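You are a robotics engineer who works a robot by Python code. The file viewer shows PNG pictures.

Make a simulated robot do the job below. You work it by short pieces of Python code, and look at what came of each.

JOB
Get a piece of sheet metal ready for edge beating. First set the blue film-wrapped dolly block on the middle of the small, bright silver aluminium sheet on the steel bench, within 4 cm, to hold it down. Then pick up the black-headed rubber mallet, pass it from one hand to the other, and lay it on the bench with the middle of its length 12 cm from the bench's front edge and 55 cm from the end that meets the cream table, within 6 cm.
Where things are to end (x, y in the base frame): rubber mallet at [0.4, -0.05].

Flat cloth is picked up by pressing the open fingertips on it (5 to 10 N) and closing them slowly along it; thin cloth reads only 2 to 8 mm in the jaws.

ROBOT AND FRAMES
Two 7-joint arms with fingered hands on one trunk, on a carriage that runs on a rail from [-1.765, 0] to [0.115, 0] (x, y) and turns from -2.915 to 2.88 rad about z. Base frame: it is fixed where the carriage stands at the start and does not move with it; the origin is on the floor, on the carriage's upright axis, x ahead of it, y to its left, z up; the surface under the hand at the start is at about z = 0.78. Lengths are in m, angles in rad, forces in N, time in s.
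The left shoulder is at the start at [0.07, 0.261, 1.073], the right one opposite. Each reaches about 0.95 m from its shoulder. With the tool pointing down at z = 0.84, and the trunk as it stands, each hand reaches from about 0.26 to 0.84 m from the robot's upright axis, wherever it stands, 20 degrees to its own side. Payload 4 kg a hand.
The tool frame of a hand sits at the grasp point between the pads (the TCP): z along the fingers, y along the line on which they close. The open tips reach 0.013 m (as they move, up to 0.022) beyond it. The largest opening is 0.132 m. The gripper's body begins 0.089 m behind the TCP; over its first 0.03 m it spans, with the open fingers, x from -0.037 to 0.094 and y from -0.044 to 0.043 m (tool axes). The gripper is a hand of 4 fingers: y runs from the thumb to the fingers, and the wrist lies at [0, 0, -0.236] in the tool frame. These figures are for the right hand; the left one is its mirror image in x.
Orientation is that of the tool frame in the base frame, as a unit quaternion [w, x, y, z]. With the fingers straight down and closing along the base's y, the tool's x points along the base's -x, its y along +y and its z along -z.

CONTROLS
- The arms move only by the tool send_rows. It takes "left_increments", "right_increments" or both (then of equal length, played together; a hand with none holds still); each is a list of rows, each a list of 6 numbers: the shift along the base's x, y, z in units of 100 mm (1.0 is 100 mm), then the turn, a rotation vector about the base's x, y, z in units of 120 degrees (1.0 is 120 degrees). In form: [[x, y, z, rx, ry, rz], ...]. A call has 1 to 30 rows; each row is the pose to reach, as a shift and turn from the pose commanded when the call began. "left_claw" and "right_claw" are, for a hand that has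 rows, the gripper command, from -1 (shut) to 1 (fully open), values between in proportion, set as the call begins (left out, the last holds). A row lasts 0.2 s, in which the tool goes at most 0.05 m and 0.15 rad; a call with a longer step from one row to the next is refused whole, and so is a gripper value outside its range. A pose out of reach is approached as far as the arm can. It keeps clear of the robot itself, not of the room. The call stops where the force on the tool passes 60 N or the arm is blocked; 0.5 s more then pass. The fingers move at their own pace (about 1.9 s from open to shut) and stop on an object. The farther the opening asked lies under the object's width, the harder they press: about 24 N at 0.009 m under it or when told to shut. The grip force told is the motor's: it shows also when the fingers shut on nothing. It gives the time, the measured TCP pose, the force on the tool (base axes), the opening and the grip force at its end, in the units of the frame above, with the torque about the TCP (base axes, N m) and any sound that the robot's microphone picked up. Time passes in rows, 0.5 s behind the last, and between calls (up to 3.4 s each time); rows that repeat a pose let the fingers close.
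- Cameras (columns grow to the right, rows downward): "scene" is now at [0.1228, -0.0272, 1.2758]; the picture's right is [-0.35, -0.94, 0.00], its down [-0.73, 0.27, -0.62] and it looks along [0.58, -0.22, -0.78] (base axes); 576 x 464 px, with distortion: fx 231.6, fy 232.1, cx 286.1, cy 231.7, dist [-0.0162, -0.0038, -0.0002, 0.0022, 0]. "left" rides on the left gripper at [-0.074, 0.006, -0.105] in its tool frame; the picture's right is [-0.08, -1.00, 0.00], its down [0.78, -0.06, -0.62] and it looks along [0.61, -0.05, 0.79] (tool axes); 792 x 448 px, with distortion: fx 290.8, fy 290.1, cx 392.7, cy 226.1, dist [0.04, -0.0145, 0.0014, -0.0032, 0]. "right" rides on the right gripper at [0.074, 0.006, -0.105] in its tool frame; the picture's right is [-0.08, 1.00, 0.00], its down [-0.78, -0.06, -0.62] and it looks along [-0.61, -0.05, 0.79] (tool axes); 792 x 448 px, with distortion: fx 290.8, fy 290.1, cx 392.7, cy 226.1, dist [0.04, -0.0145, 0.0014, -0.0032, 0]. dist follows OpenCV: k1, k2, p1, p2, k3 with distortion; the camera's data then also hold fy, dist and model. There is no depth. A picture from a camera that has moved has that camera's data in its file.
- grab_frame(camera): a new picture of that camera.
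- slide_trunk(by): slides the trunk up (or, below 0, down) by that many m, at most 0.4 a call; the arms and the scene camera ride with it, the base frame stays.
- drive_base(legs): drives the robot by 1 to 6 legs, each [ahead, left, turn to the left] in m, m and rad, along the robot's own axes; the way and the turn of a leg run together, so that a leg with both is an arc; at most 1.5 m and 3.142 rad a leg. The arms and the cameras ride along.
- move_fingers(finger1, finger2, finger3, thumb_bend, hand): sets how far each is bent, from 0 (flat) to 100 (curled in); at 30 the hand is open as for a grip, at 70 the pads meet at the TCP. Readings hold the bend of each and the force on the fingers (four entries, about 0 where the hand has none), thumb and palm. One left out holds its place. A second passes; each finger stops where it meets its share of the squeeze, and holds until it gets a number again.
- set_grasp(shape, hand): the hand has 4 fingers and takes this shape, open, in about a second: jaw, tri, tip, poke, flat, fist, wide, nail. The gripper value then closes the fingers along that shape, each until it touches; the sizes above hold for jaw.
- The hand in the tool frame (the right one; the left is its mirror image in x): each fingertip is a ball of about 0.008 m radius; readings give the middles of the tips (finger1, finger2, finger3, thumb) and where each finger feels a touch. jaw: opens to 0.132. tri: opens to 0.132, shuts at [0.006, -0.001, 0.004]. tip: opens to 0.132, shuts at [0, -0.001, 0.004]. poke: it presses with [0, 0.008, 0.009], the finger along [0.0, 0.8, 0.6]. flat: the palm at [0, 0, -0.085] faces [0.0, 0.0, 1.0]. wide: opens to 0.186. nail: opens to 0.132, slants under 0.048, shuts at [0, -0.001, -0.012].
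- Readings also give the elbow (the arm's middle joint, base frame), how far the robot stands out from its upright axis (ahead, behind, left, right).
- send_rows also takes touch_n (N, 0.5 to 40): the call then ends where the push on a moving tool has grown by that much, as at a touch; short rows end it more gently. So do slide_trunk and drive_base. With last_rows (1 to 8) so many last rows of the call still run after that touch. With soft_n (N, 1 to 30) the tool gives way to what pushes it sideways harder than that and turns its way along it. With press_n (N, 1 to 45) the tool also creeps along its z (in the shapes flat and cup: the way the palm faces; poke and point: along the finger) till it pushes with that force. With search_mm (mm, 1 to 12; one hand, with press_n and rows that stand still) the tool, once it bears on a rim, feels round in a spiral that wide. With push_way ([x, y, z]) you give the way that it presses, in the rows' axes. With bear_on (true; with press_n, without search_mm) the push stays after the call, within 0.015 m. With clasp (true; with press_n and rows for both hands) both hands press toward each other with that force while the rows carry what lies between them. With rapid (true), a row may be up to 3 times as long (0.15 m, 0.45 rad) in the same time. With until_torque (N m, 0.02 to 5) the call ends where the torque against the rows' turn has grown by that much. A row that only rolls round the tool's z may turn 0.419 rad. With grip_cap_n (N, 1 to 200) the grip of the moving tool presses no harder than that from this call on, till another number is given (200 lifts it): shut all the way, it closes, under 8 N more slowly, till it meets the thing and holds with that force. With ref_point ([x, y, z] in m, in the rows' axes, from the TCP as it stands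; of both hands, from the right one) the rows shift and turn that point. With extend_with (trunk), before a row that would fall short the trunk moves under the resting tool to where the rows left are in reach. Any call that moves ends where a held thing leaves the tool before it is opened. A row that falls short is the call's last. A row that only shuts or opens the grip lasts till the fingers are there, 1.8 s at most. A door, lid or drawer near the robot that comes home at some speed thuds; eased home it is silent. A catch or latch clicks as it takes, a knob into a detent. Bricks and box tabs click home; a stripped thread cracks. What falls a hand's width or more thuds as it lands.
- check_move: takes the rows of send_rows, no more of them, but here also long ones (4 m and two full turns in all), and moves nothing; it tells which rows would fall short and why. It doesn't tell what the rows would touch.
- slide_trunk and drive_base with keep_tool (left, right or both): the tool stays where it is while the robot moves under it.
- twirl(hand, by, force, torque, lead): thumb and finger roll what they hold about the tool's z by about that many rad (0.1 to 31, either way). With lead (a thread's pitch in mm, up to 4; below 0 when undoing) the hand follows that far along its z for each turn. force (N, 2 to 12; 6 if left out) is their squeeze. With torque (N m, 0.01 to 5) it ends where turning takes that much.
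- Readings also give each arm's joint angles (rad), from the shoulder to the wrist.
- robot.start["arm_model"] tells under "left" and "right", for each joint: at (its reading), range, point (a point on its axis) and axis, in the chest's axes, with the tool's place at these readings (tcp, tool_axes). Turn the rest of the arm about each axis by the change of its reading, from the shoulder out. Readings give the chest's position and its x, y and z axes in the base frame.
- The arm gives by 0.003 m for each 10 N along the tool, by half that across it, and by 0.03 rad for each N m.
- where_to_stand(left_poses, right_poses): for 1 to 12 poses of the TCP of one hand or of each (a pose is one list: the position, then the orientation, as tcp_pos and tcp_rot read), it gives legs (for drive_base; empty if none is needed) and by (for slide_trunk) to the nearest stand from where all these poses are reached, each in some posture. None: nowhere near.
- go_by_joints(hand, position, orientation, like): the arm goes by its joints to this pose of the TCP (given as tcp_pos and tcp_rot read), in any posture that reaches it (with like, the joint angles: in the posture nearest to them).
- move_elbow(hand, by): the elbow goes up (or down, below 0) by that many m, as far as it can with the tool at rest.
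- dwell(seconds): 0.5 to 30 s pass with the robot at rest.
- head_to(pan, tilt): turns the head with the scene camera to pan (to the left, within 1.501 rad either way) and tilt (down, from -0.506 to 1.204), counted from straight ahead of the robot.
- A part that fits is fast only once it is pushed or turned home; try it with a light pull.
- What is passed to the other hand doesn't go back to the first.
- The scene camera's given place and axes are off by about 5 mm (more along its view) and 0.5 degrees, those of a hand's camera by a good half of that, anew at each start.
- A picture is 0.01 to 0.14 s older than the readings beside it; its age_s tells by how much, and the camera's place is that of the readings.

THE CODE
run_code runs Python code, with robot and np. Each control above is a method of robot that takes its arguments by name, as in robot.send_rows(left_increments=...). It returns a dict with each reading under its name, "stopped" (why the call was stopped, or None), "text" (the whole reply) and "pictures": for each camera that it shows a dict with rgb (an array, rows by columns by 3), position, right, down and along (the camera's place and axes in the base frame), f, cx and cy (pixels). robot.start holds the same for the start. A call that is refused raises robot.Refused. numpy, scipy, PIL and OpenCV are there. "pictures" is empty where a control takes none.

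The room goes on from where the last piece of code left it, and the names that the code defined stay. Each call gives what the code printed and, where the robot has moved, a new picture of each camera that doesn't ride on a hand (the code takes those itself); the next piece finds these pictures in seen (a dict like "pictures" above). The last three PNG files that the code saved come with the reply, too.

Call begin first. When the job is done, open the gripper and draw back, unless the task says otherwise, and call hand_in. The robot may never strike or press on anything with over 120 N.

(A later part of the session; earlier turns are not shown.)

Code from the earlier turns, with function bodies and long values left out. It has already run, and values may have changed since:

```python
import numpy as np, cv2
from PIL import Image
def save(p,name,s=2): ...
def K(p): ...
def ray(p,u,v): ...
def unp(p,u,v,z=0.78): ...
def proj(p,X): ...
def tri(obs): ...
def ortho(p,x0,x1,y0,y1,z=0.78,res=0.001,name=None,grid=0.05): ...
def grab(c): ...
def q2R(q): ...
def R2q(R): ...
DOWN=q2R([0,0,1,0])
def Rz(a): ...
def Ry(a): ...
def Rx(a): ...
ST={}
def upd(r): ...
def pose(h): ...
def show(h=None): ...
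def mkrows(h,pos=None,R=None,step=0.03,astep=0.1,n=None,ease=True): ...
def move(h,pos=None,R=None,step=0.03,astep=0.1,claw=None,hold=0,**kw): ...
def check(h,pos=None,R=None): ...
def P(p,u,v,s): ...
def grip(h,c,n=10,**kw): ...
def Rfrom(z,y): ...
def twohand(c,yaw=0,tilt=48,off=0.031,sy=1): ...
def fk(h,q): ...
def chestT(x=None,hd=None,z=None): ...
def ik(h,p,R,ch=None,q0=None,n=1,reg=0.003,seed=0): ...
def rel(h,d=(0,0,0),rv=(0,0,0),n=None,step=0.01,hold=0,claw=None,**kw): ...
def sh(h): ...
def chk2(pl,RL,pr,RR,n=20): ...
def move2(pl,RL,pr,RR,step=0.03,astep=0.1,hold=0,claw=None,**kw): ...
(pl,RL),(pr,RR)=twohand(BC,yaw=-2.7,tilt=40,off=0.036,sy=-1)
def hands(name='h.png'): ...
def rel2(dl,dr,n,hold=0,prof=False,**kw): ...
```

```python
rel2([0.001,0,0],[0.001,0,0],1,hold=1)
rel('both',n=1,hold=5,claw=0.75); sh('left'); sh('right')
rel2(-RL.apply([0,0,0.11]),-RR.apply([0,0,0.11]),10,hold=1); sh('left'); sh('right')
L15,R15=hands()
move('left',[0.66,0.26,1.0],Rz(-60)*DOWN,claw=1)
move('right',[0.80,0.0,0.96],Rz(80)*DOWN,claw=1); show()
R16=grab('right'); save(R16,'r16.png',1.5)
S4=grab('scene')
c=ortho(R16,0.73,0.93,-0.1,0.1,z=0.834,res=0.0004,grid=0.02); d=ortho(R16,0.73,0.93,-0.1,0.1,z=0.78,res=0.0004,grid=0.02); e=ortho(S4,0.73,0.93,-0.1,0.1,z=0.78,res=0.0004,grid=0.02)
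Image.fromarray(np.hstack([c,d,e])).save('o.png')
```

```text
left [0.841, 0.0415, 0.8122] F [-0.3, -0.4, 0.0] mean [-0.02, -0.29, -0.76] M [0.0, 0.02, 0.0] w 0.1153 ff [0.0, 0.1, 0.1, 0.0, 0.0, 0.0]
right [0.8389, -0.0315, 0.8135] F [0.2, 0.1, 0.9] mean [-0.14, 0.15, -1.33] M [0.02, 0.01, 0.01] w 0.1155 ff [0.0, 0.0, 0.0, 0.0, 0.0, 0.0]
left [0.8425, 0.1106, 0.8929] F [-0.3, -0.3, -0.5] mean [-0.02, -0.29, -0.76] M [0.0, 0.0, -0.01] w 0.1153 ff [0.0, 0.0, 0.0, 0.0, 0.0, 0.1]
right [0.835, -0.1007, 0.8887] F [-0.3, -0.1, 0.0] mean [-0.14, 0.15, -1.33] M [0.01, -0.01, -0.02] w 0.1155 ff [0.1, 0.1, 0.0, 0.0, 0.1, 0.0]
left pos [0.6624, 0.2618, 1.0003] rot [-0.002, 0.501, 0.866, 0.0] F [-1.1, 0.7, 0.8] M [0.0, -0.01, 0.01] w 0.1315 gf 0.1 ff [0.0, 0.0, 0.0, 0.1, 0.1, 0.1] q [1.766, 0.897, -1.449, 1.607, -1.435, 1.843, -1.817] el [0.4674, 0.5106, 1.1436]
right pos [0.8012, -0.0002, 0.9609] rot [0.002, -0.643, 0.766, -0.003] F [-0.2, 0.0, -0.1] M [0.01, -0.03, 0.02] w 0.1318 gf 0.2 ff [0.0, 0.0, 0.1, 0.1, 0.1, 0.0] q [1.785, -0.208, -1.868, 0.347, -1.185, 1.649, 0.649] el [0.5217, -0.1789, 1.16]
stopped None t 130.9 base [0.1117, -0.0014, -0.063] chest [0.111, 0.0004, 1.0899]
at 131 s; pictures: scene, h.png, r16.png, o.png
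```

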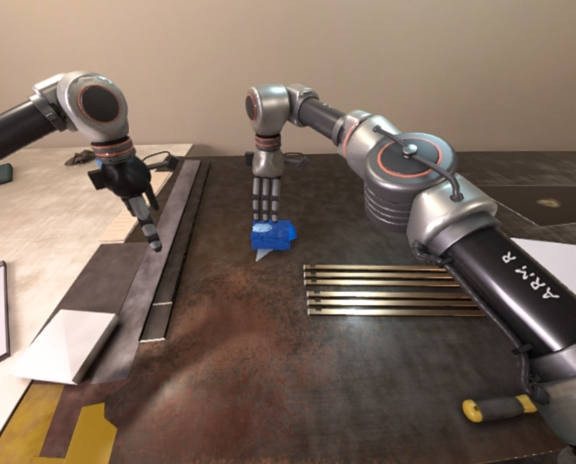

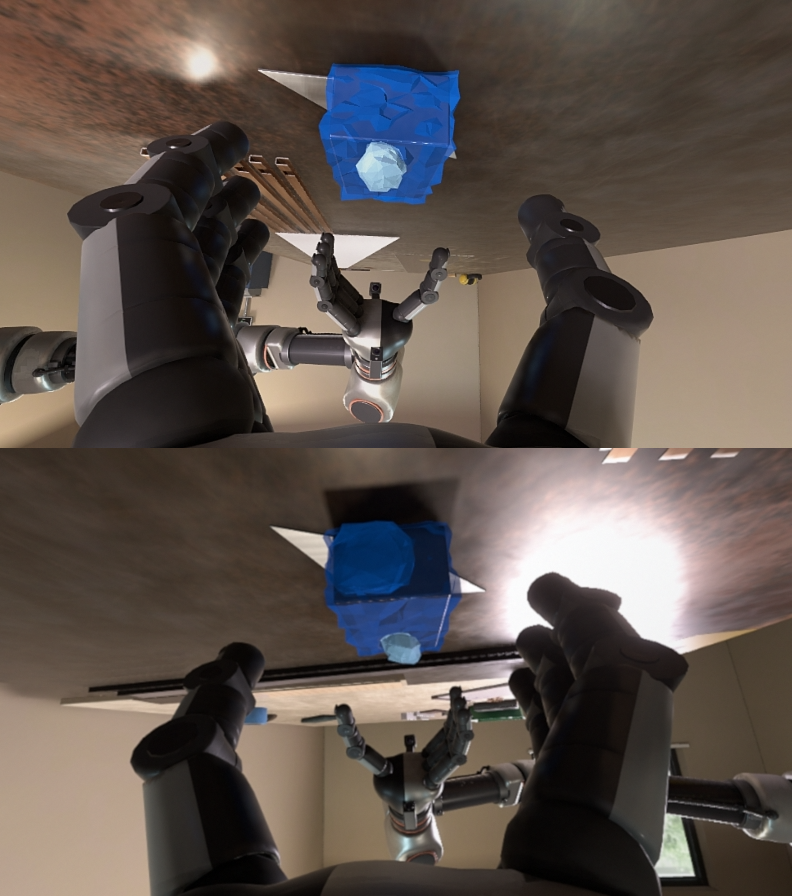

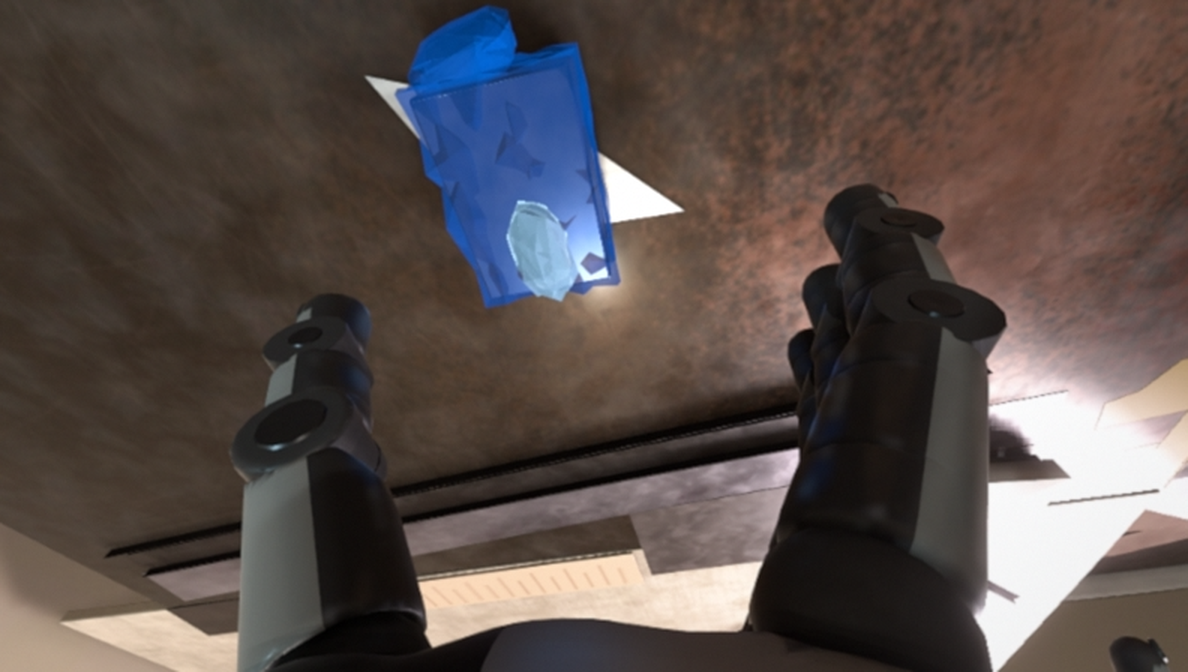

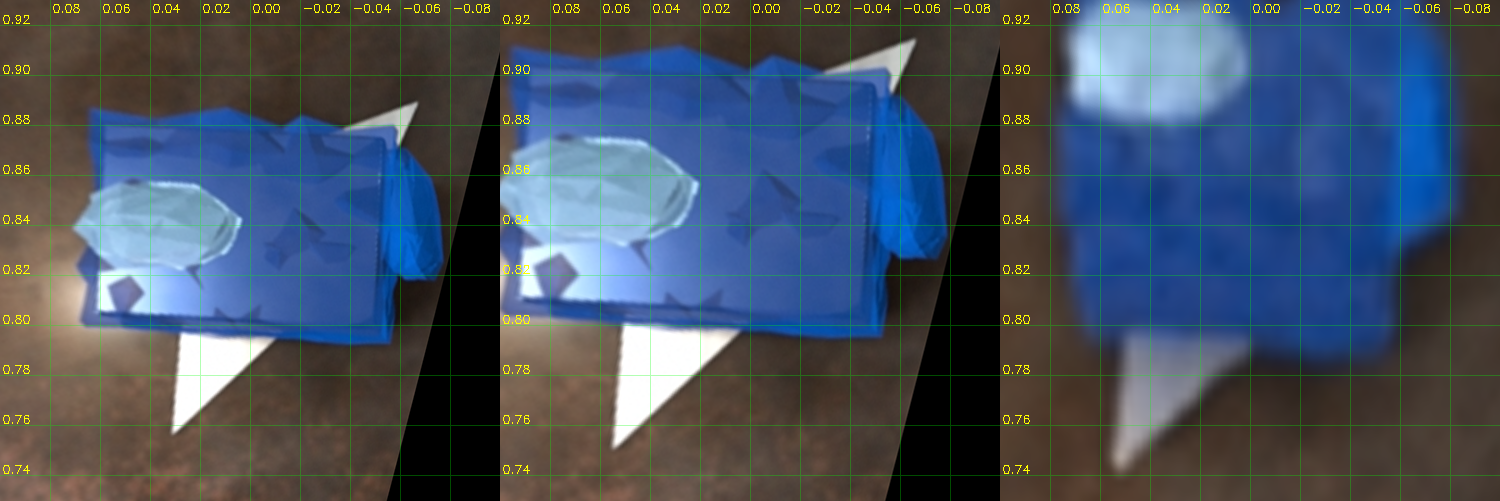

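```python
move('right',[0.66,-0.40,1.0],Rz(80)*DOWN)
r=upd(robot.drive_base(legs=[[0,0,0.063],[-0.15,0,0]])); 
move('right',[0.36,-0.60,1.02],Rz(90)*DOWN); show()
upd(robot.head_to(pan=-0.8,tilt=0.8))
R17=grab('right'); save(R17,'r17.png',1.5); S5=grab('scene')
```

```text
left pos [0.4938, 0.2927, 0.9997] rot [0.001, 0.473, 0.881, 0.0] F [-0.7, -0.2, 0.6] M [-0.03, -0.03, 0.03] w 0.1315 gf 0.0 ff [0.0, 0.0, 0.0, 0.1, 0.0, 0.1] q [1.756, 0.904, -1.45, 1.62, -1.442, 1.831, -1.815] el [0.2822, 0.5333, 1.1483]
right pos [0.3592, -0.599, 1.0202] rot [0.0, -0.705, 0.709, -0.001] F [0.2, -0.3, 0.3] M [-0.02, 0.0, -0.03] w 0.1318 gf 0.1 ff [0.1, 0.0, 0.0, 0.1, 0.0, 0.0] q [2.204, 1.555, -1.756, 1.564, -1.566, 2.018, 0.01] el [0.062, -0.6326, 1.1123]
stopped None t 139.8 base [-0.0376, 0.001, -0.004] chest [-0.0382, -0.0008, 1.0965]
at 141 s; pictures: scene, r17.png
```

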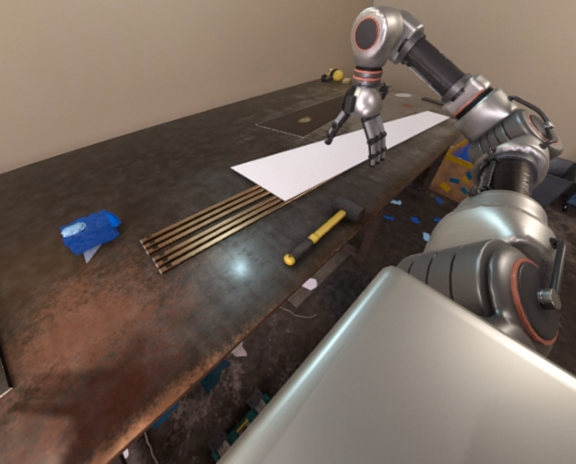

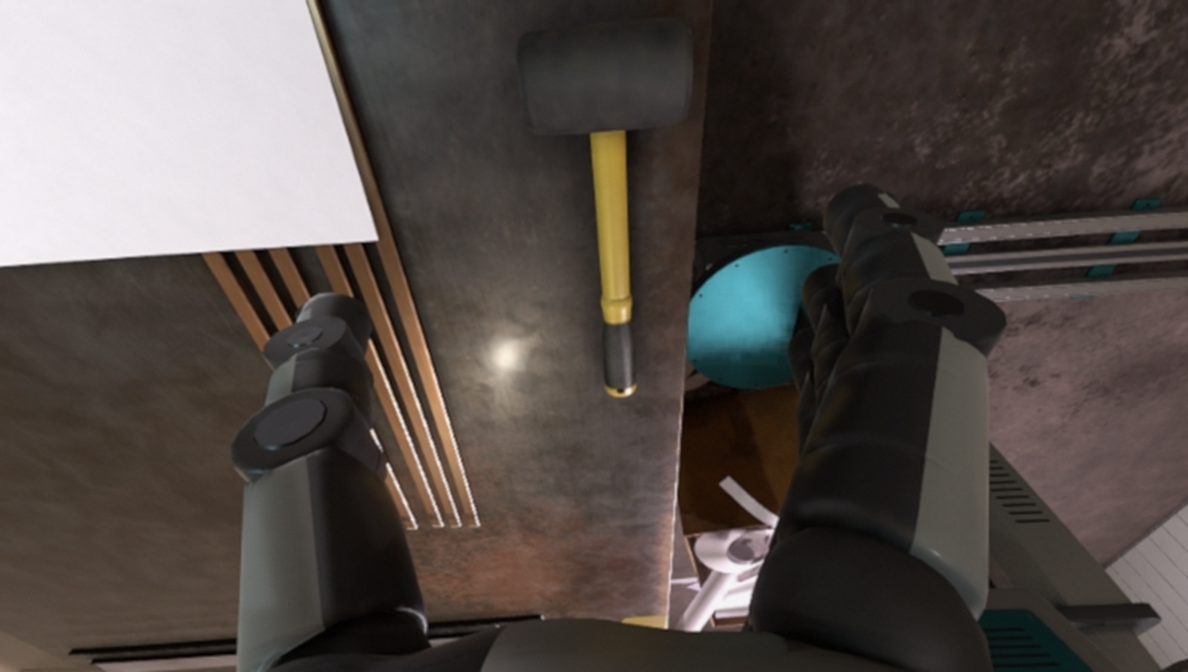

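```python
move('right',[0.34,-0.635,0.92],Rz(90)*DOWN); show('right')
R18=grab('right'); save(R18,'r18.png',1.5)
ims=[ortho(p,0.24,0.44,-0.72,-0.30,z=0.803,res=0.0004,grid=0.02) for p in (R17,R18)]
Image.fromarray(np.vstack(ims)).save('o.png')
```

```text
right pos [0.3393, -0.6339, 0.9197] rot [-0.001, -0.705, 0.709, 0.0] F [0.4, -0.2, 0.5] M [0.0, 0.0, 0.02] w 0.1318 gf 0.1 ff [0.0, 0.0, 0.0, 0.1, 0.0, 0.0] q [2.054, 1.698, -1.819, 1.599, -1.627, 1.803, -0.098] el [0.0155, -0.6342, 1.079]
stopped None t 142.6 base [-0.0376, 0.001, -0.004] chest [-0.0384, -0.0007, 1.0966]
at 143 s; pictures: scene, r18.png, o.png
```

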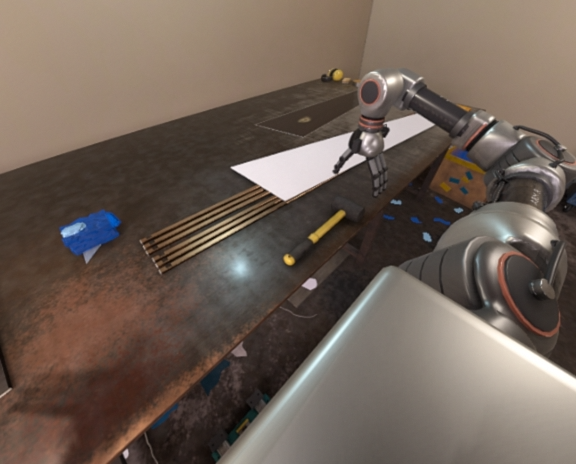

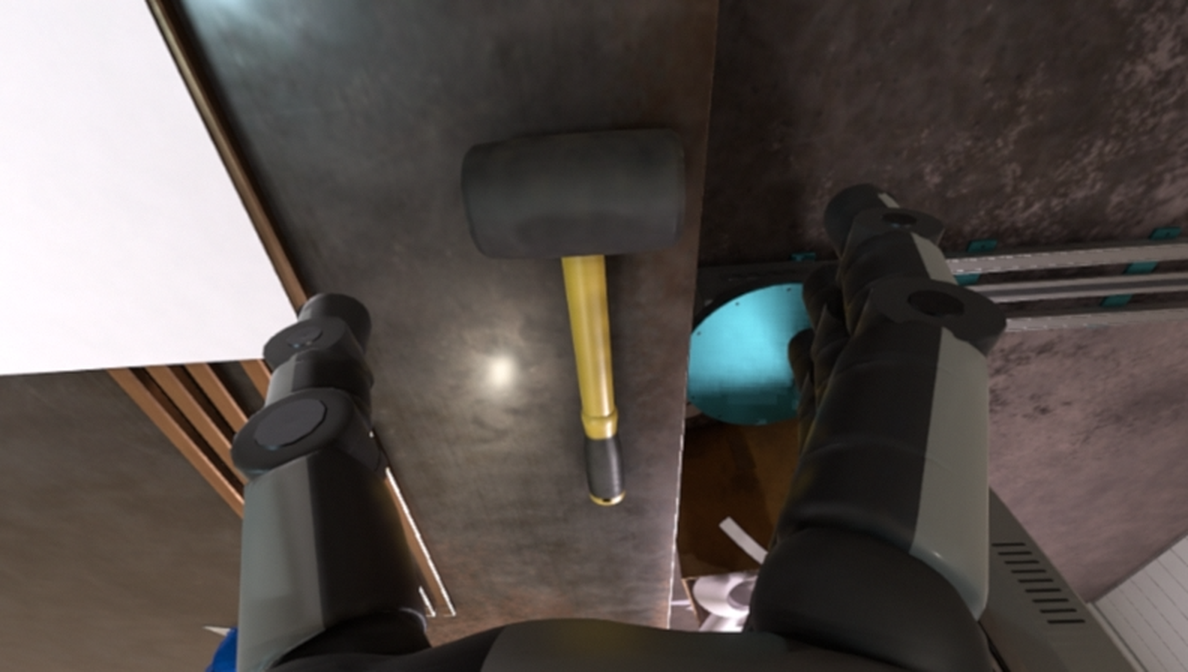

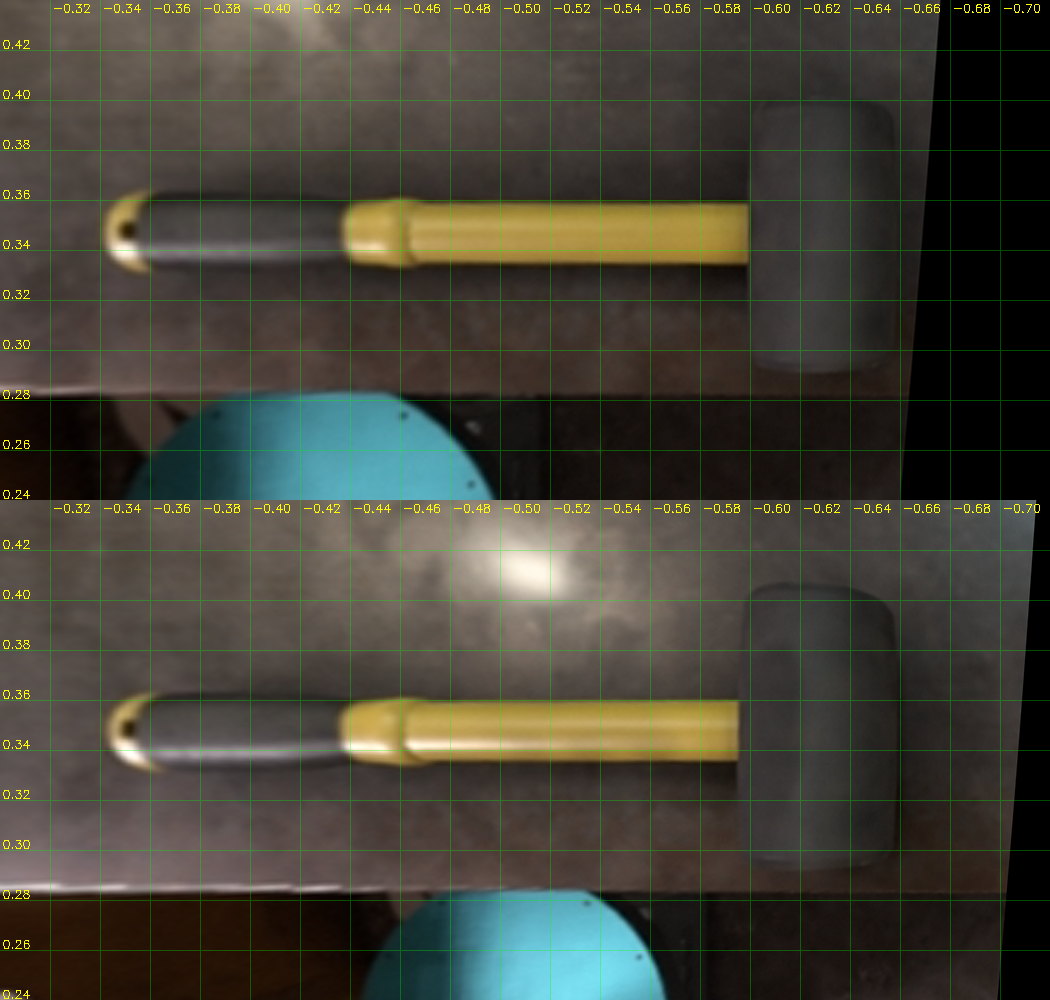

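```python
RM=Rz(90)*DOWN
move('right',[0.347,-0.561,0.88],RM,claw=0.0,hold=3)
move('right',[0.347,-0.561,0.806],RM,step=0.008,touch_n=4); sh('right')
R19=grab('right')
grip('right',-1,8); sh('right'); print(ST['right_fingertips'],ST.get('right_touch'),ST['right_bend'])
R20=grab('right')
Image.fromarray(np.vstack([R19['rgb'],R20['rgb']]).astype(np.uint8)).save('h.png')
```

```text
right [0.3459, -0.5606, 0.8033] F [-0.8, -0.7, -0.5] mean [0.0, -0.02, -0.12] M [0.0, -0.01, -0.01] w 0.0657 ff [0.1, 0.0, 0.0, 0.0, 0.0, 0.0]
right [0.3469, -0.5613, 0.8042] F [-0.7, 0.2, 0.6] mean [-0.5, 0.11, 0.0] M [0.04, -0.04, -0.03] w 0.0169 ff [6.9, 7.9, 7.1, 0.0, 22.8, 0.1]
[[0.0236, 0.0157, 0.0046], [-0.0004, 0.0172, 0.0047], [-0.0231, 0.0168, 0.0048], [0.0002, -0.0164, 0.0027]] [[0.0228, 0.012, 0.0021], [0.0004, 0.0119, 0.0024], [-0.0234, 0.0124, 0.0042], [0.0004, -0.011, 0.0029]] [65.0, 65.0, 65.0, 65.0]
at 152 s; pictures: scene, h.png
```

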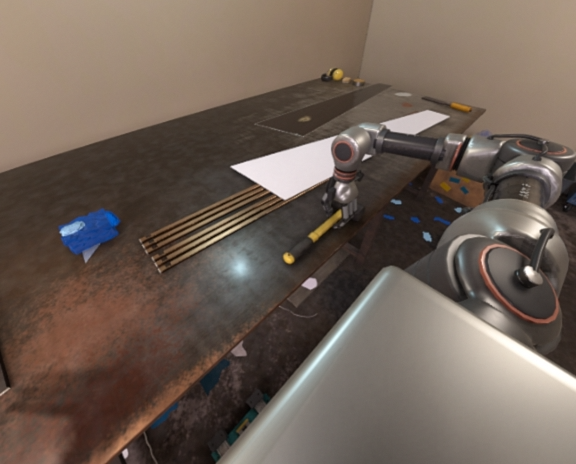

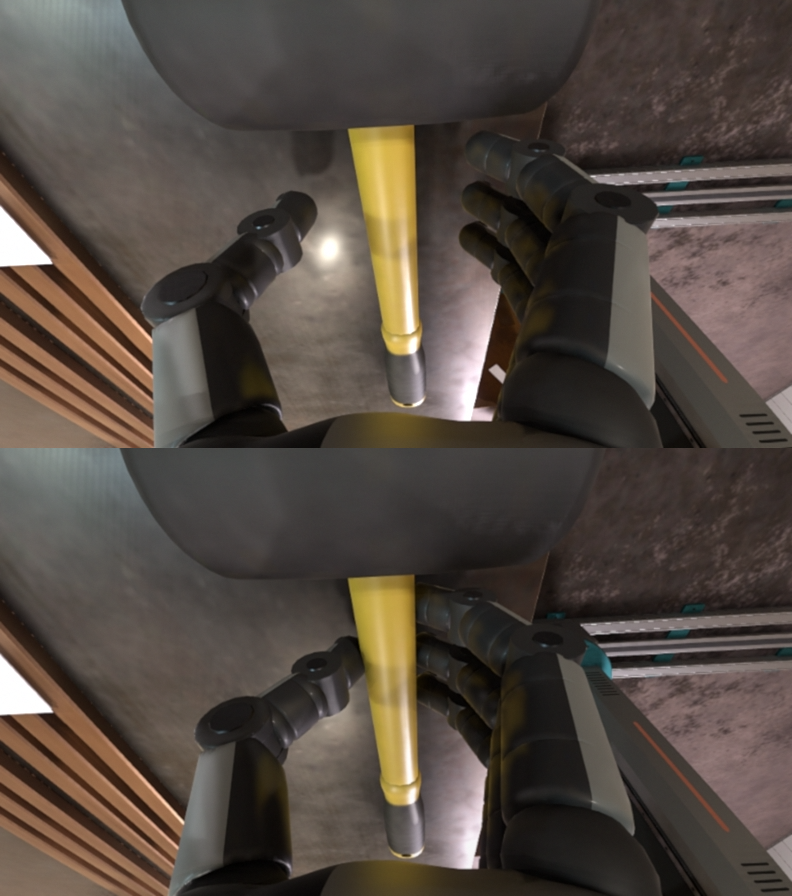

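```python
rel('right',[0,0,0.025],n=6,hold=3); sh('right'); print(ST['right_fingertips'],ST.get('right_touch'))
Ms=[]
for i in range(3):
    upd(robot.dwell(seconds=0.7)); sh('right')
R21=grab('right'); S6=grab('scene')
Image.fromarray(np.vstack([R20['rgb'],R21['rgb']]).astype(np.uint8)).save('h.png')
Image.fromarray(S6['rgb'][150:300,250:420].astype(np.uint8)).resize((1020,900),Image.LANCZOS).save('c.png')
```

```text
right [0.3471, -0.5615, 0.8302] F [0.2, -0.2, -5.1] mean [-0.25, -0.24, -4.37] M [0.13, 0.02, -0.01] w 0.0163 ff [7.8, 6.3, 5.2, 0.0, 21.0, 0.0]
[[0.0234, 0.0164, 0.006], [-0.0005, 0.0153, 0.0057], [-0.0231, 0.0141, 0.0042], [0.0002, -0.0164, 0.0027]] [[0.0228, 0.0114, 0.002], [0.0, 0.0099, 0.0015], [-0.0235, 0.0106, 0.0007], [0.0004, -0.0105, 0.0016]]
right [0.3471, -0.5615, 0.8302] F [1.0, -0.8, -5.2] mean [-0.14, -0.05, -4.75] M [0.11, -0.01, 0.03] w 0.0163 ff [7.7, 6.2, 5.2, 0.1, 20.9, 0.0]
right [0.3471, -0.5615, 0.8302] F [0.3, -0.2, -4.9] mean [-0.05, 0.15, -5.15] M [0.14, -0.03, -0.01] w 0.0163 ff [7.7, 6.3, 5.1, 0.0, 21.0, 0.1]
right [0.3471, -0.5615, 0.8302] F [0.5, 0.5, -5.4] mean [0.16, 0.07, -4.92] M [0.16, 0.02, 0.01] w 0.0171 ff [8.5, 6.0, 5.2, 0.0, 21.3, 0.0]
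at 156 s; pictures: scene, h.png, c.png
```

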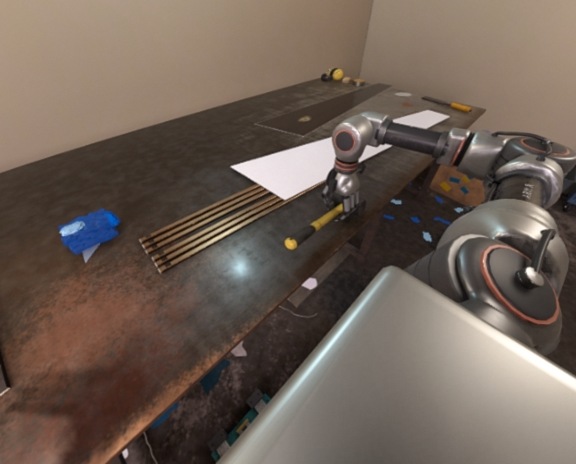

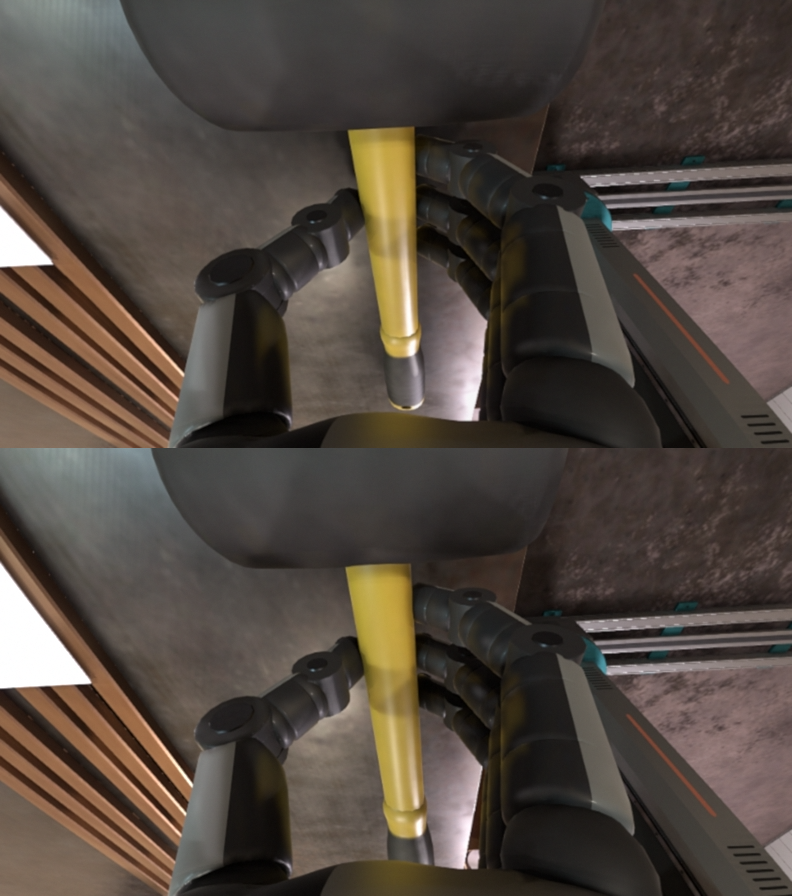

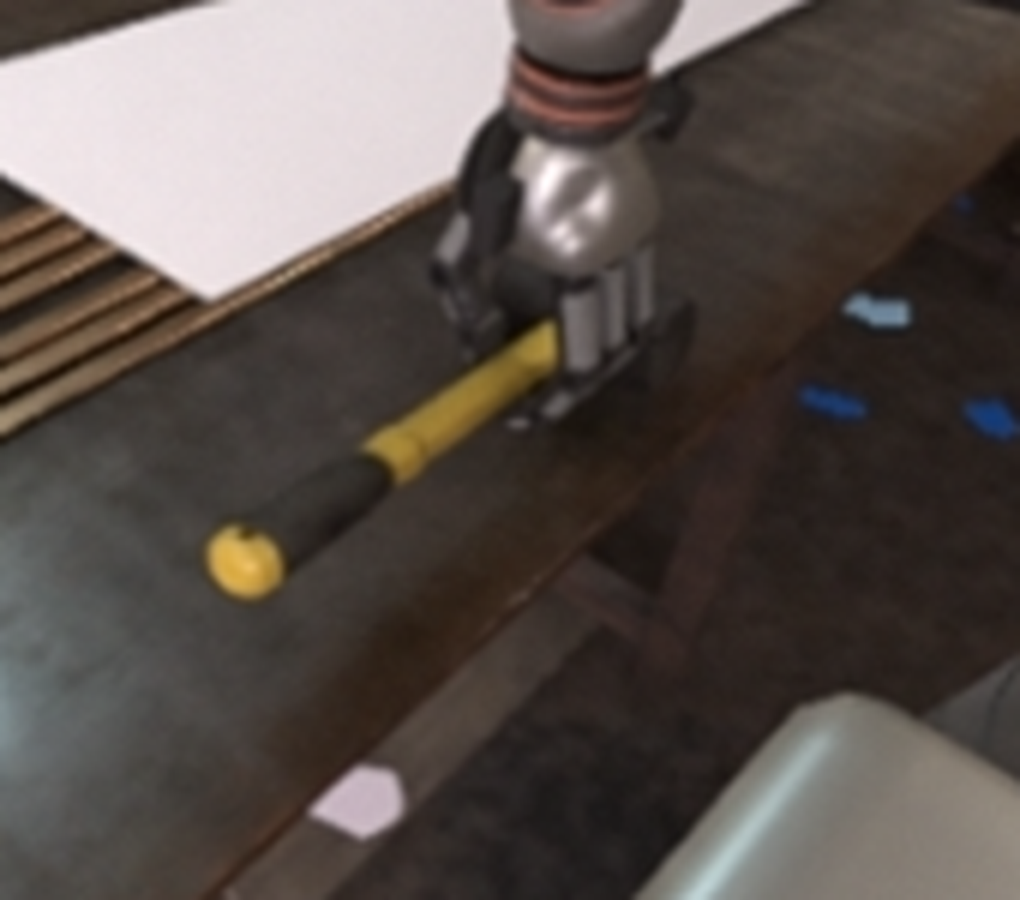

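```python
Rh=Rx(84)*RM
PH=np.array([0.42,-0.02,0.97])
print(ik('right',[0.38,-0.42,0.94],Rx(45)*RM)[0]); print(ik('right',PH,Rh)[0])
RLh=Rfrom([0,-1,0],[-1,0,0])
print(ik('left',PH+[0,0,0.16],RLh,q0=[1.3,0.8,-1.2,1.5,-1.3,1.0,0.3])[0])
check('right',[0.38,-0.42,0.94],Rx(45)*RM)
rel('right',[0,0.01,0.04],rv=[np.radians(10),0,0],n=8); sh('right')
move('right',[0.38,-0.42,0.94],Rx(45)*RM,step=0.012,astep=0.05); sh('right')
move('right',[0.42,-0.2,0.97],Rh,step=0.015,astep=0.05); show('right')
upd(robot.head_to(pan=-0.1,tilt=0.65))
R22=grab('right'); save(R22,'r22.png',1.2)
```

```text
(np.float64(0.0), np.float64(0.56), array([ 1.86,  1.6 , -1.94,  1.7 , -0.8 ,  1.45,  0.02]), array([ 0.05 , -0.634,  1.086]))
(np.float64(0.0), np.float64(0.5), array([ 0.94,  0.9 , -1.26,  2.01, -0.61,  0.52,  0.15]), array([ 0.242, -0.535,  0.95 ]))
(np.float64(0.0), np.float64(0.51), array([ 1.09,  0.71, -0.98,  2.  , -0.9 ,  0.57,  0.75]), array([0.306, 0.485, 0.969]))
every row is in reach
right fingertips at the last pose, as now bent (base frame): [[0.364, -0.432, 0.92], [0.365, -0.416, 0.936], [0.365, -0.4, 0.953], [0.397, -0.417, 0.938]]
right [0.3458, -0.55, 0.8711] F [-0.2, 0.2, -3.4] mean [0.16, 0.07, -4.92] M [0.12, 0.02, 0.02] w 0.0102 ff [8.6, 0.1, 2.7, 0.1, 13.9, 0.0]
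right [0.3831, -0.4206, 0.9391] F [0.2, 0.8, -5.4] mean [0.16, 0.07, -4.92] M [0.08, 0.03, 0.01] w 0.0066 ff [9.5, 0.0, 2.6, 0.0, 15.3, 0.0]
STOP stopped in row 10 (right hand): the held thing left the tool; the commanded pose is now the measured one
right pos [0.4012, -0.3033, 0.9571] rot [-0.384, 0.594, -0.591, -0.387] F [0.2, -0.2, -0.2] M [0.01, -0.01, 0.0] w 0.0 gf 23.8 ff [0.6, 0.0, 0.0, 0.0, 0.4, 0.0] q [1.649, 1.492, -1.946, 1.855, -0.414, 1.129, -0.131] el [0.0886, -0.6302, 1.0906]
stopped stopped in row 10 (right hand): the held thing left the tool; the commanded pose is now the measured one t 164.5 base [-0.0376, 0.001, -0.004] chest [-0.0394, 0.0001, 1.0963]
at 166 s; pictures: scene, r22.png
```

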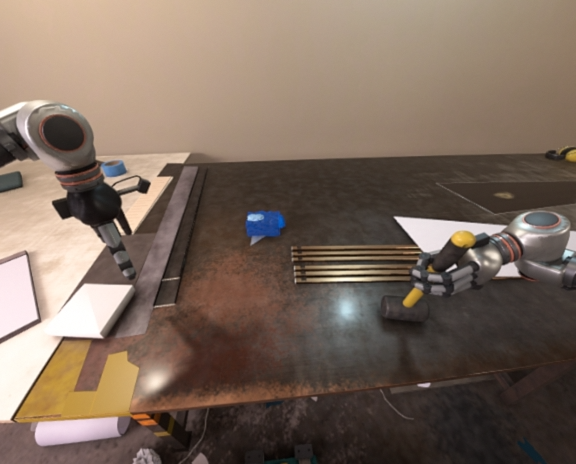

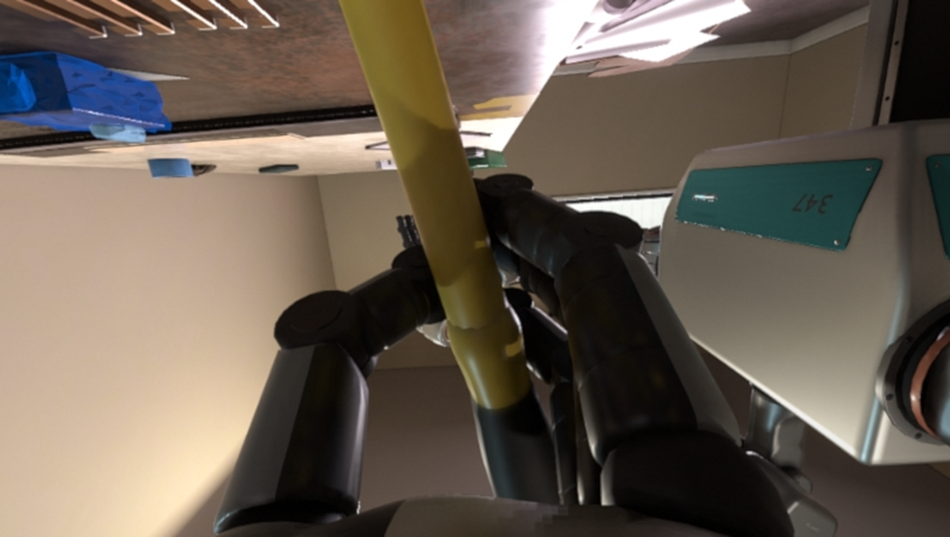

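```python
print(r['text'][-300:])
r=upd(robot.dwell(seconds=1.0)); print(r['text'])
upd(robot.head_to(pan=-0.6,tilt=0.8)); S7=grab('scene')
uv=proj(S7,ST['right_tcp_pos'])[0]; print(uv)
Image.fromarray(S7['rgb'][150:330,210:430].astype(np.uint8)).resize((1100,900),Image.LANCZOS).save('c.png')
move('left',[0.42,0.10,0.98],Rfrom([0,-0.85,-0.5],[-1,0,0])); show('left')
L23=grab('left'); save(L23,'l23.png',1.8)
```

```text
1.1919]
trunk travel left (down, up): [-0.568, 0.372]
robot x, y, heading: [-0.0374, 0.001, -0.004]
stands out: [0.66, 1.936, 0.608, 0.618]
chest position: [-0.0385, -0.0004, 1.0901]
chest axes: [[1.0, -0.0033, -0.0008], [0.0033, 1.0, 0.0001], [0.0007, -0.0001, 1.0]]
head pan, tilt: [-0.002, 0.702]
time_s: 167.0
left_tcp_pos: [0.4938, 0.2928, 0.9998]
left_tcp_rot: [0.0, 0.473, 0.881, 0.001]
left_ft_force: [0.1, 0.2, 0.5]
left_mean force: [0.03, -0.36, 0.01]
left_moment: [0.02, 0.0, -0.02]
left_gripper_width: 0.1315
left_finger_force: 0.1
left_shape: jaw
left_bend: [30.0, 30.0, 30.0, 27.0]
left_finger forces: [0.0, 0.0, 0.1, 0.0, 0.0, 0.0]
left_fingertips: [[-0.0233, 0.0736, 0.0049], [-0.0005, 0.0743, 0.0045], [0.0228, 0.0738, 0.0047], [-0.0004, -0.0756, 0.0037]]
left_joint angles: [1.758, 0.904, -1.45, 1.62, -1.44, 1.831, -1.815]
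left_elbow: [0.2803, 0.5357, 1.148]
right_tcp_pos: [0.4017, -0.3023, 0.9565]
right_tcp_rot: [-0.384, 0.594, -0.591, -0.387]
right_ft_force: [0.0, 0.7, -0.8]
right_mean force: [-0.05, 0.48, -0.63]
right_moment: [0.03, -0.02, -0.01]
right_gripper_width: 0.0
right_finger_force: 24.0
right_shape: jaw
right_bend: [76.0, 69.0, 76.0, 76.0]
right_finger forces: [0.5, 0.1, 0.0, 0.0, 0.4, 0.0]
right_fingertips: [[0.0235, -0.0045, -0.0006], [0.0006, 0.0095, 0.0067], [-0.023, -0.0027, -0.0002], [-0.0001, -0.0001, 0.0001]]
right_touch: [[0.0248, 0.0009, -0.0122], -, -, [0.0033, -0.0048, -0.0217]]
right_joint angles: [1.651, 1.492, -1.944, 1.857, -0.415, 1.131, -0.129]
right_elbow: [0.0886, -0.6302, 1.0906]
trunk travel left (down, up): [-0.57, 0.37]
robot x, y, heading: [-0.0376, 0.001, -0.004]
stands out: [0.628, 1.936, 0.609, 0.696]
chest position: [-0.0392, 0.0001, 1.0962]
chest axes: [[1.0, -0.0032, 0.0], [0.0032, 1.0, 0.0], [0.0, 0.0, 1.0]]
head pan, tilt: [-0.098, 0.649]
[298.0034407  210.72522877]
left pos [0.4206, 0.1031, 0.9798] rot [0.349, 0.616, -0.613, 0.352] F [0.1, 0.8, -0.2] M [-0.01, -0.04, -0.04] w 0.1315 gf 0.1 ff [0.1, 0.0, 0.0, 0.1, 0.0, 0.0] q [1.48, 1.1, -1.587, 2.018, -0.808, 0.763, 0.525] el [0.227, 0.5799, 1.0764]
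stopped None t 174.1 base [-0.0376, 0.001, -0.004] chest [-0.0394, 0.0002, 1.0961]
at 174 s; pictures: scene, c.png, l23.png
```

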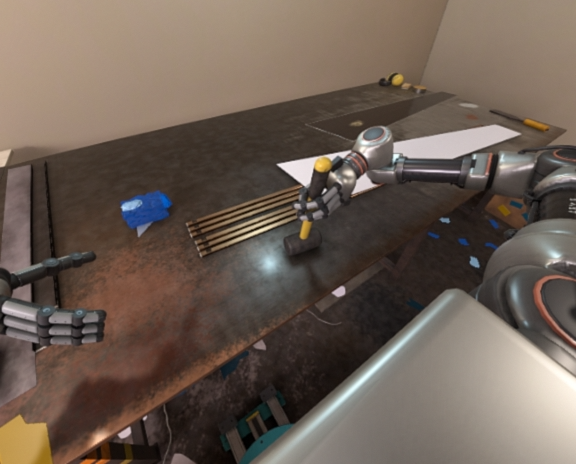

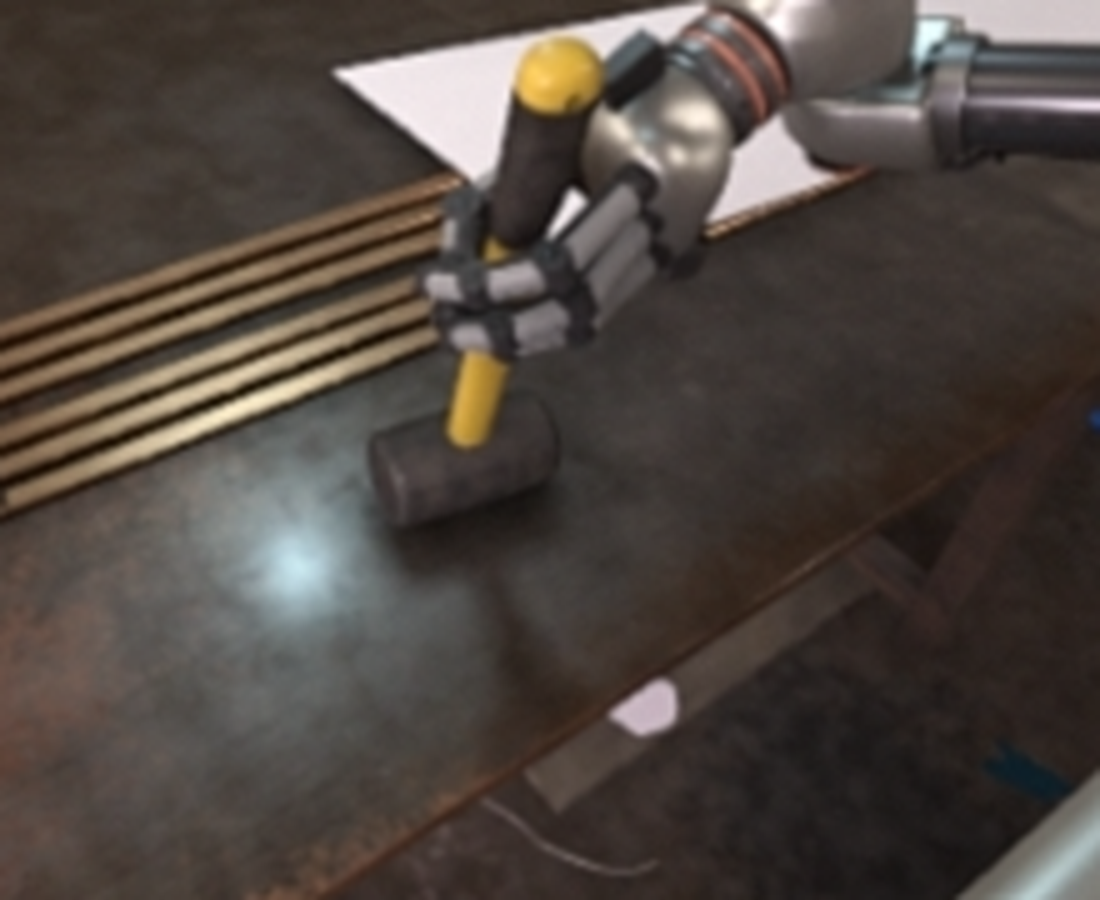

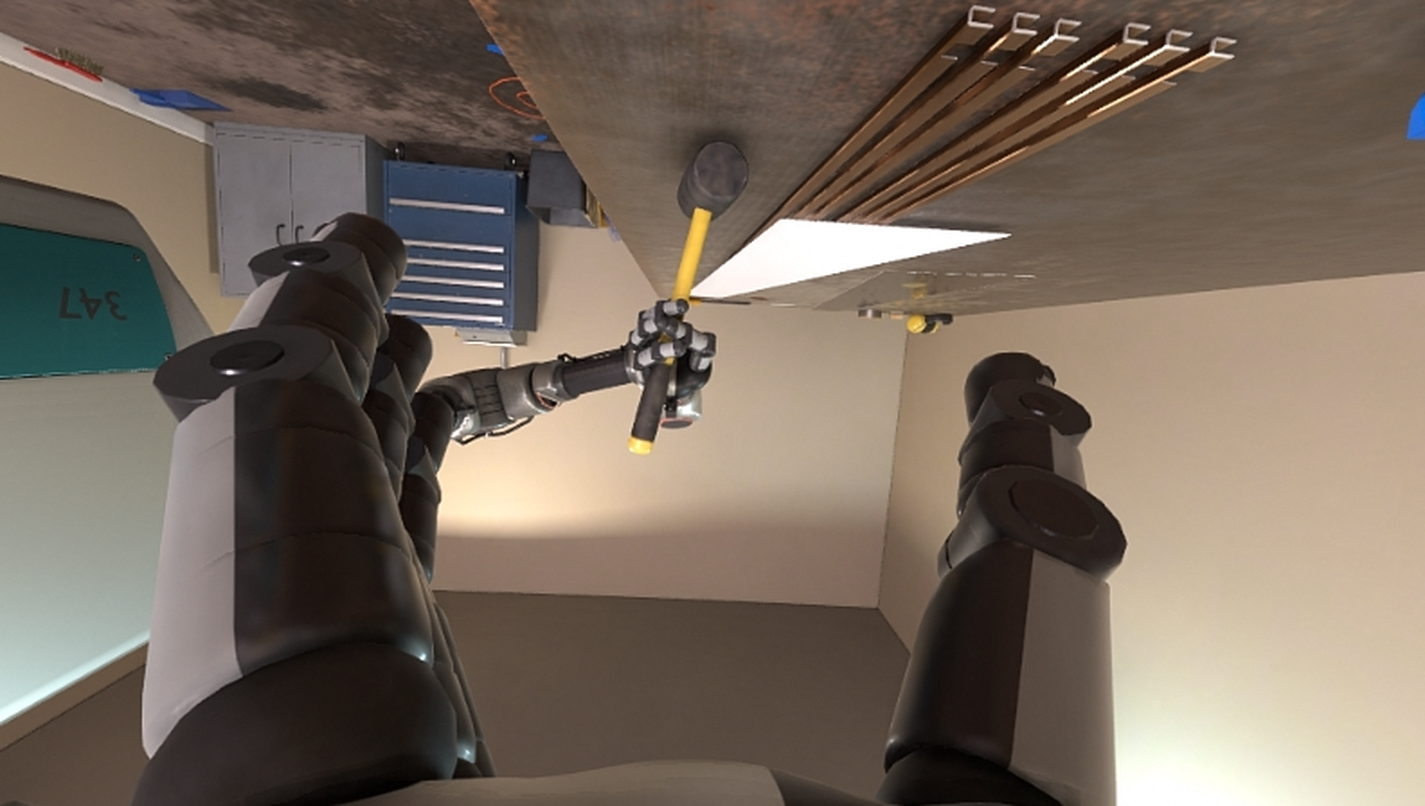

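```python
def PC(p,u,v,s,u0,v0): return (p,(u+.5)/s-.5+u0,(v+.5)/s-.5+v0)
for n,a,b in [('butt',(559,75),(640,445)),('junction',(467,438),(702,210)),('face+y',(388,482),(720,172))]:
    X,e=tri([PC(S7,*a,5,210,150),P(L23,*b,1.8)]); print(n,X.round(3),e)
move('left',[0.45,-0.08,0.95],Rfrom([0,-0.85,-0.5],[-1,0,0])); show('left')
L24=grab('left'); save(L24,'l24.png',1.8)
R24=grab('right'); save(R24,'r24.png',1.2)
```

```text
butt [ 0.372 -0.328  1.084] [np.float64(0.0032), np.float64(0.0032)]
junction [ 0.422 -0.339  0.832] [np.float64(0.0043), np.float64(0.0043)]
face+y [ 0.437 -0.296  0.807] [np.float64(0.0033), np.float64(0.0033)]
left pos [0.4511, -0.083, 0.9484] rot [-0.352, -0.613, 0.615, -0.35] F [-0.3, 0.1, -0.5] M [0.02, -0.01, 0.0] w 0.1315 gf 0.0 ff [0.0, 0.0, 0.0, 0.0, 0.0, 0.1] q [1.574, 0.586, -1.752, 1.813, -0.934, 0.48, 0.771] el [0.3595, 0.4419, 1.0885]
stopped None t 176.0 base [-0.0376, 0.001, -0.004] chest [-0.0393, 0.0004, 1.0918]
at 176 s; pictures: scene, l24.png, r24.png
```

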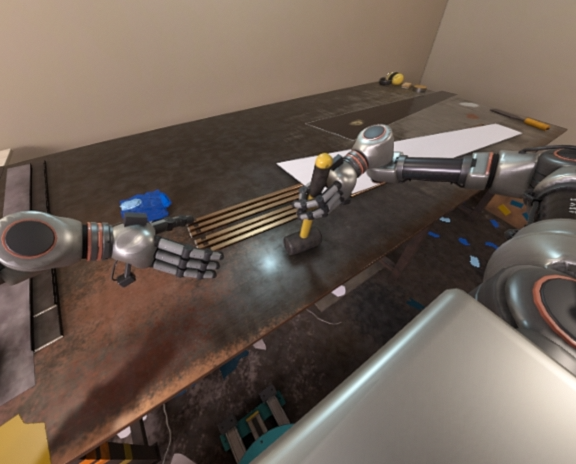

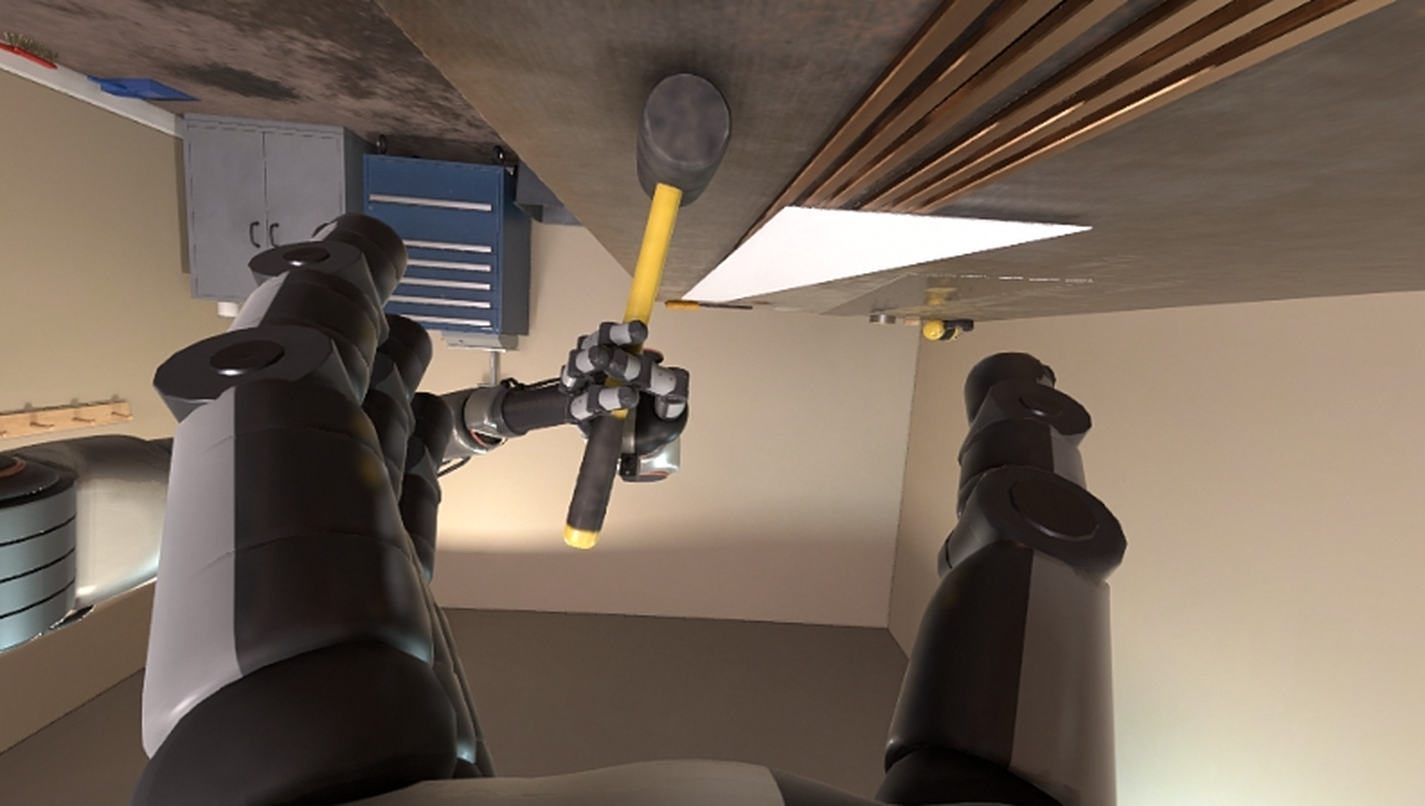

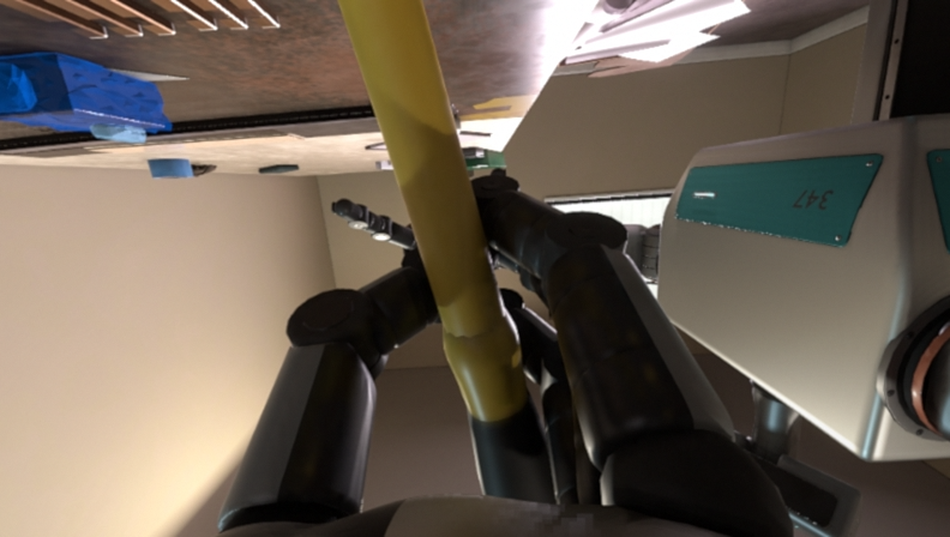

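```python
S8=grab('scene')
def mallet_lines(c,hd,ax):
    c=np.array(c,float);hd=np.array(hd,float);hd/=np.linalg.norm(hd);ax=np.array(ax,float);ax-=hd*(ax@hd);ax/=np.linalg.norm(ax);b=np.cross(hd,ax)
    t=np.linspace(0,2*np.pi,30);Ls=[]
    for s in(-0.0525,0.0525): Ls.append(c+ax*s+0.026*(np.outer(np.cos(t),hd)+np.outer(np.sin(t),b)))
    for s,a_,b_ in((0.028,.012,.009),(0.10,.012,.009),(0.165,.012,.009),(0.19,.013,.011),(0.275,.015,.012)): Ls.append(c+hd*s+a_*np.outer(np.cos(t),ax)+b_*np.outer(np.sin(t),b))
    Ls.append(np.array([c+hd*s for s in np.linspace(0,0.293,10)]))
    return Ls
def overlay(p,Ls,s=2,box=None):
    im=cv2.resize(np.asarray(p['rgb']).astype(np.uint8),None,fx=s,fy=s,interpolation=cv2.INTER_CUBIC)
    for L in Ls:
        uv=(proj(p,L)+.5)*s-.5; cv2.polylines(im,[np.round(uv).astype(np.int32)],False,(0,255,255),1,cv2.LINE_AA)
    if box: im=im[int(box[1]*s):int(box[3]*s),int(box[0]*s):int(box[2]*s)]
    return im
for n,a,b,c in [('butt',(559,75),(640,445),(581,537)),('junction',(467,438),(702,210),(669,187)),('face+y',(388,482),(720,172),(686,120))]:
    X,e=tri([PC(S7,*a,5,210,150),P(L23,*b,1.8),P(L24,*c,1.8)]); print(n,X.round(3),e)
print(unp(*P(L24,686,120,1.8),0.807),unp(*P(L23,720,172,1.8),0.807),unp(*P(L24,669,187,1.8),0.834))
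ax=[0.17,0.98,0]; Ls=mallet_lines([0.428,-0.342,0.807],[-0.2,0.035,1],ax)
a=overlay(S8,Ls,6,(270,145,350,275)); b=overlay(L24,Ls,2.6,(290,20,440,320)); c=overlay(R24,Ls,780/448,(200,0,560,448))
h=min(a.shape[0],b.shape[0],c.shape[0]); Image.fromarray(np.hstack([a[:h],b[:h],c[:h]])).save('o.png')
```

```text
butt [ 0.373 -0.327  1.085] [np.float64(0.0051), np.float64(0.0014), np.float64(0.0038)]
junction [ 0.423 -0.339  0.833] [np.float64(0.0057), np.float64(0.003), np.float64(0.0029)]
face+y [ 0.436 -0.295  0.808] [np.float64(0.0031), np.float64(0.0037), np.float64(0.0013)]
[ 0.43484929 -0.2995465   0.807     ] [ 0.43997772 -0.30265875  0.807     ] [ 0.42395253 -0.3466182   0.834     ]
code35:13: RuntimeWarning: invalid value encountered in cast
  uv=(proj(p,L)+.5)*s-.5; cv2.polylines(im,[np.round(uv).astype(np.int32)],False,(0,255,255),1,cv2.LINE_AA)
at 176 s; pictures: o.png
```

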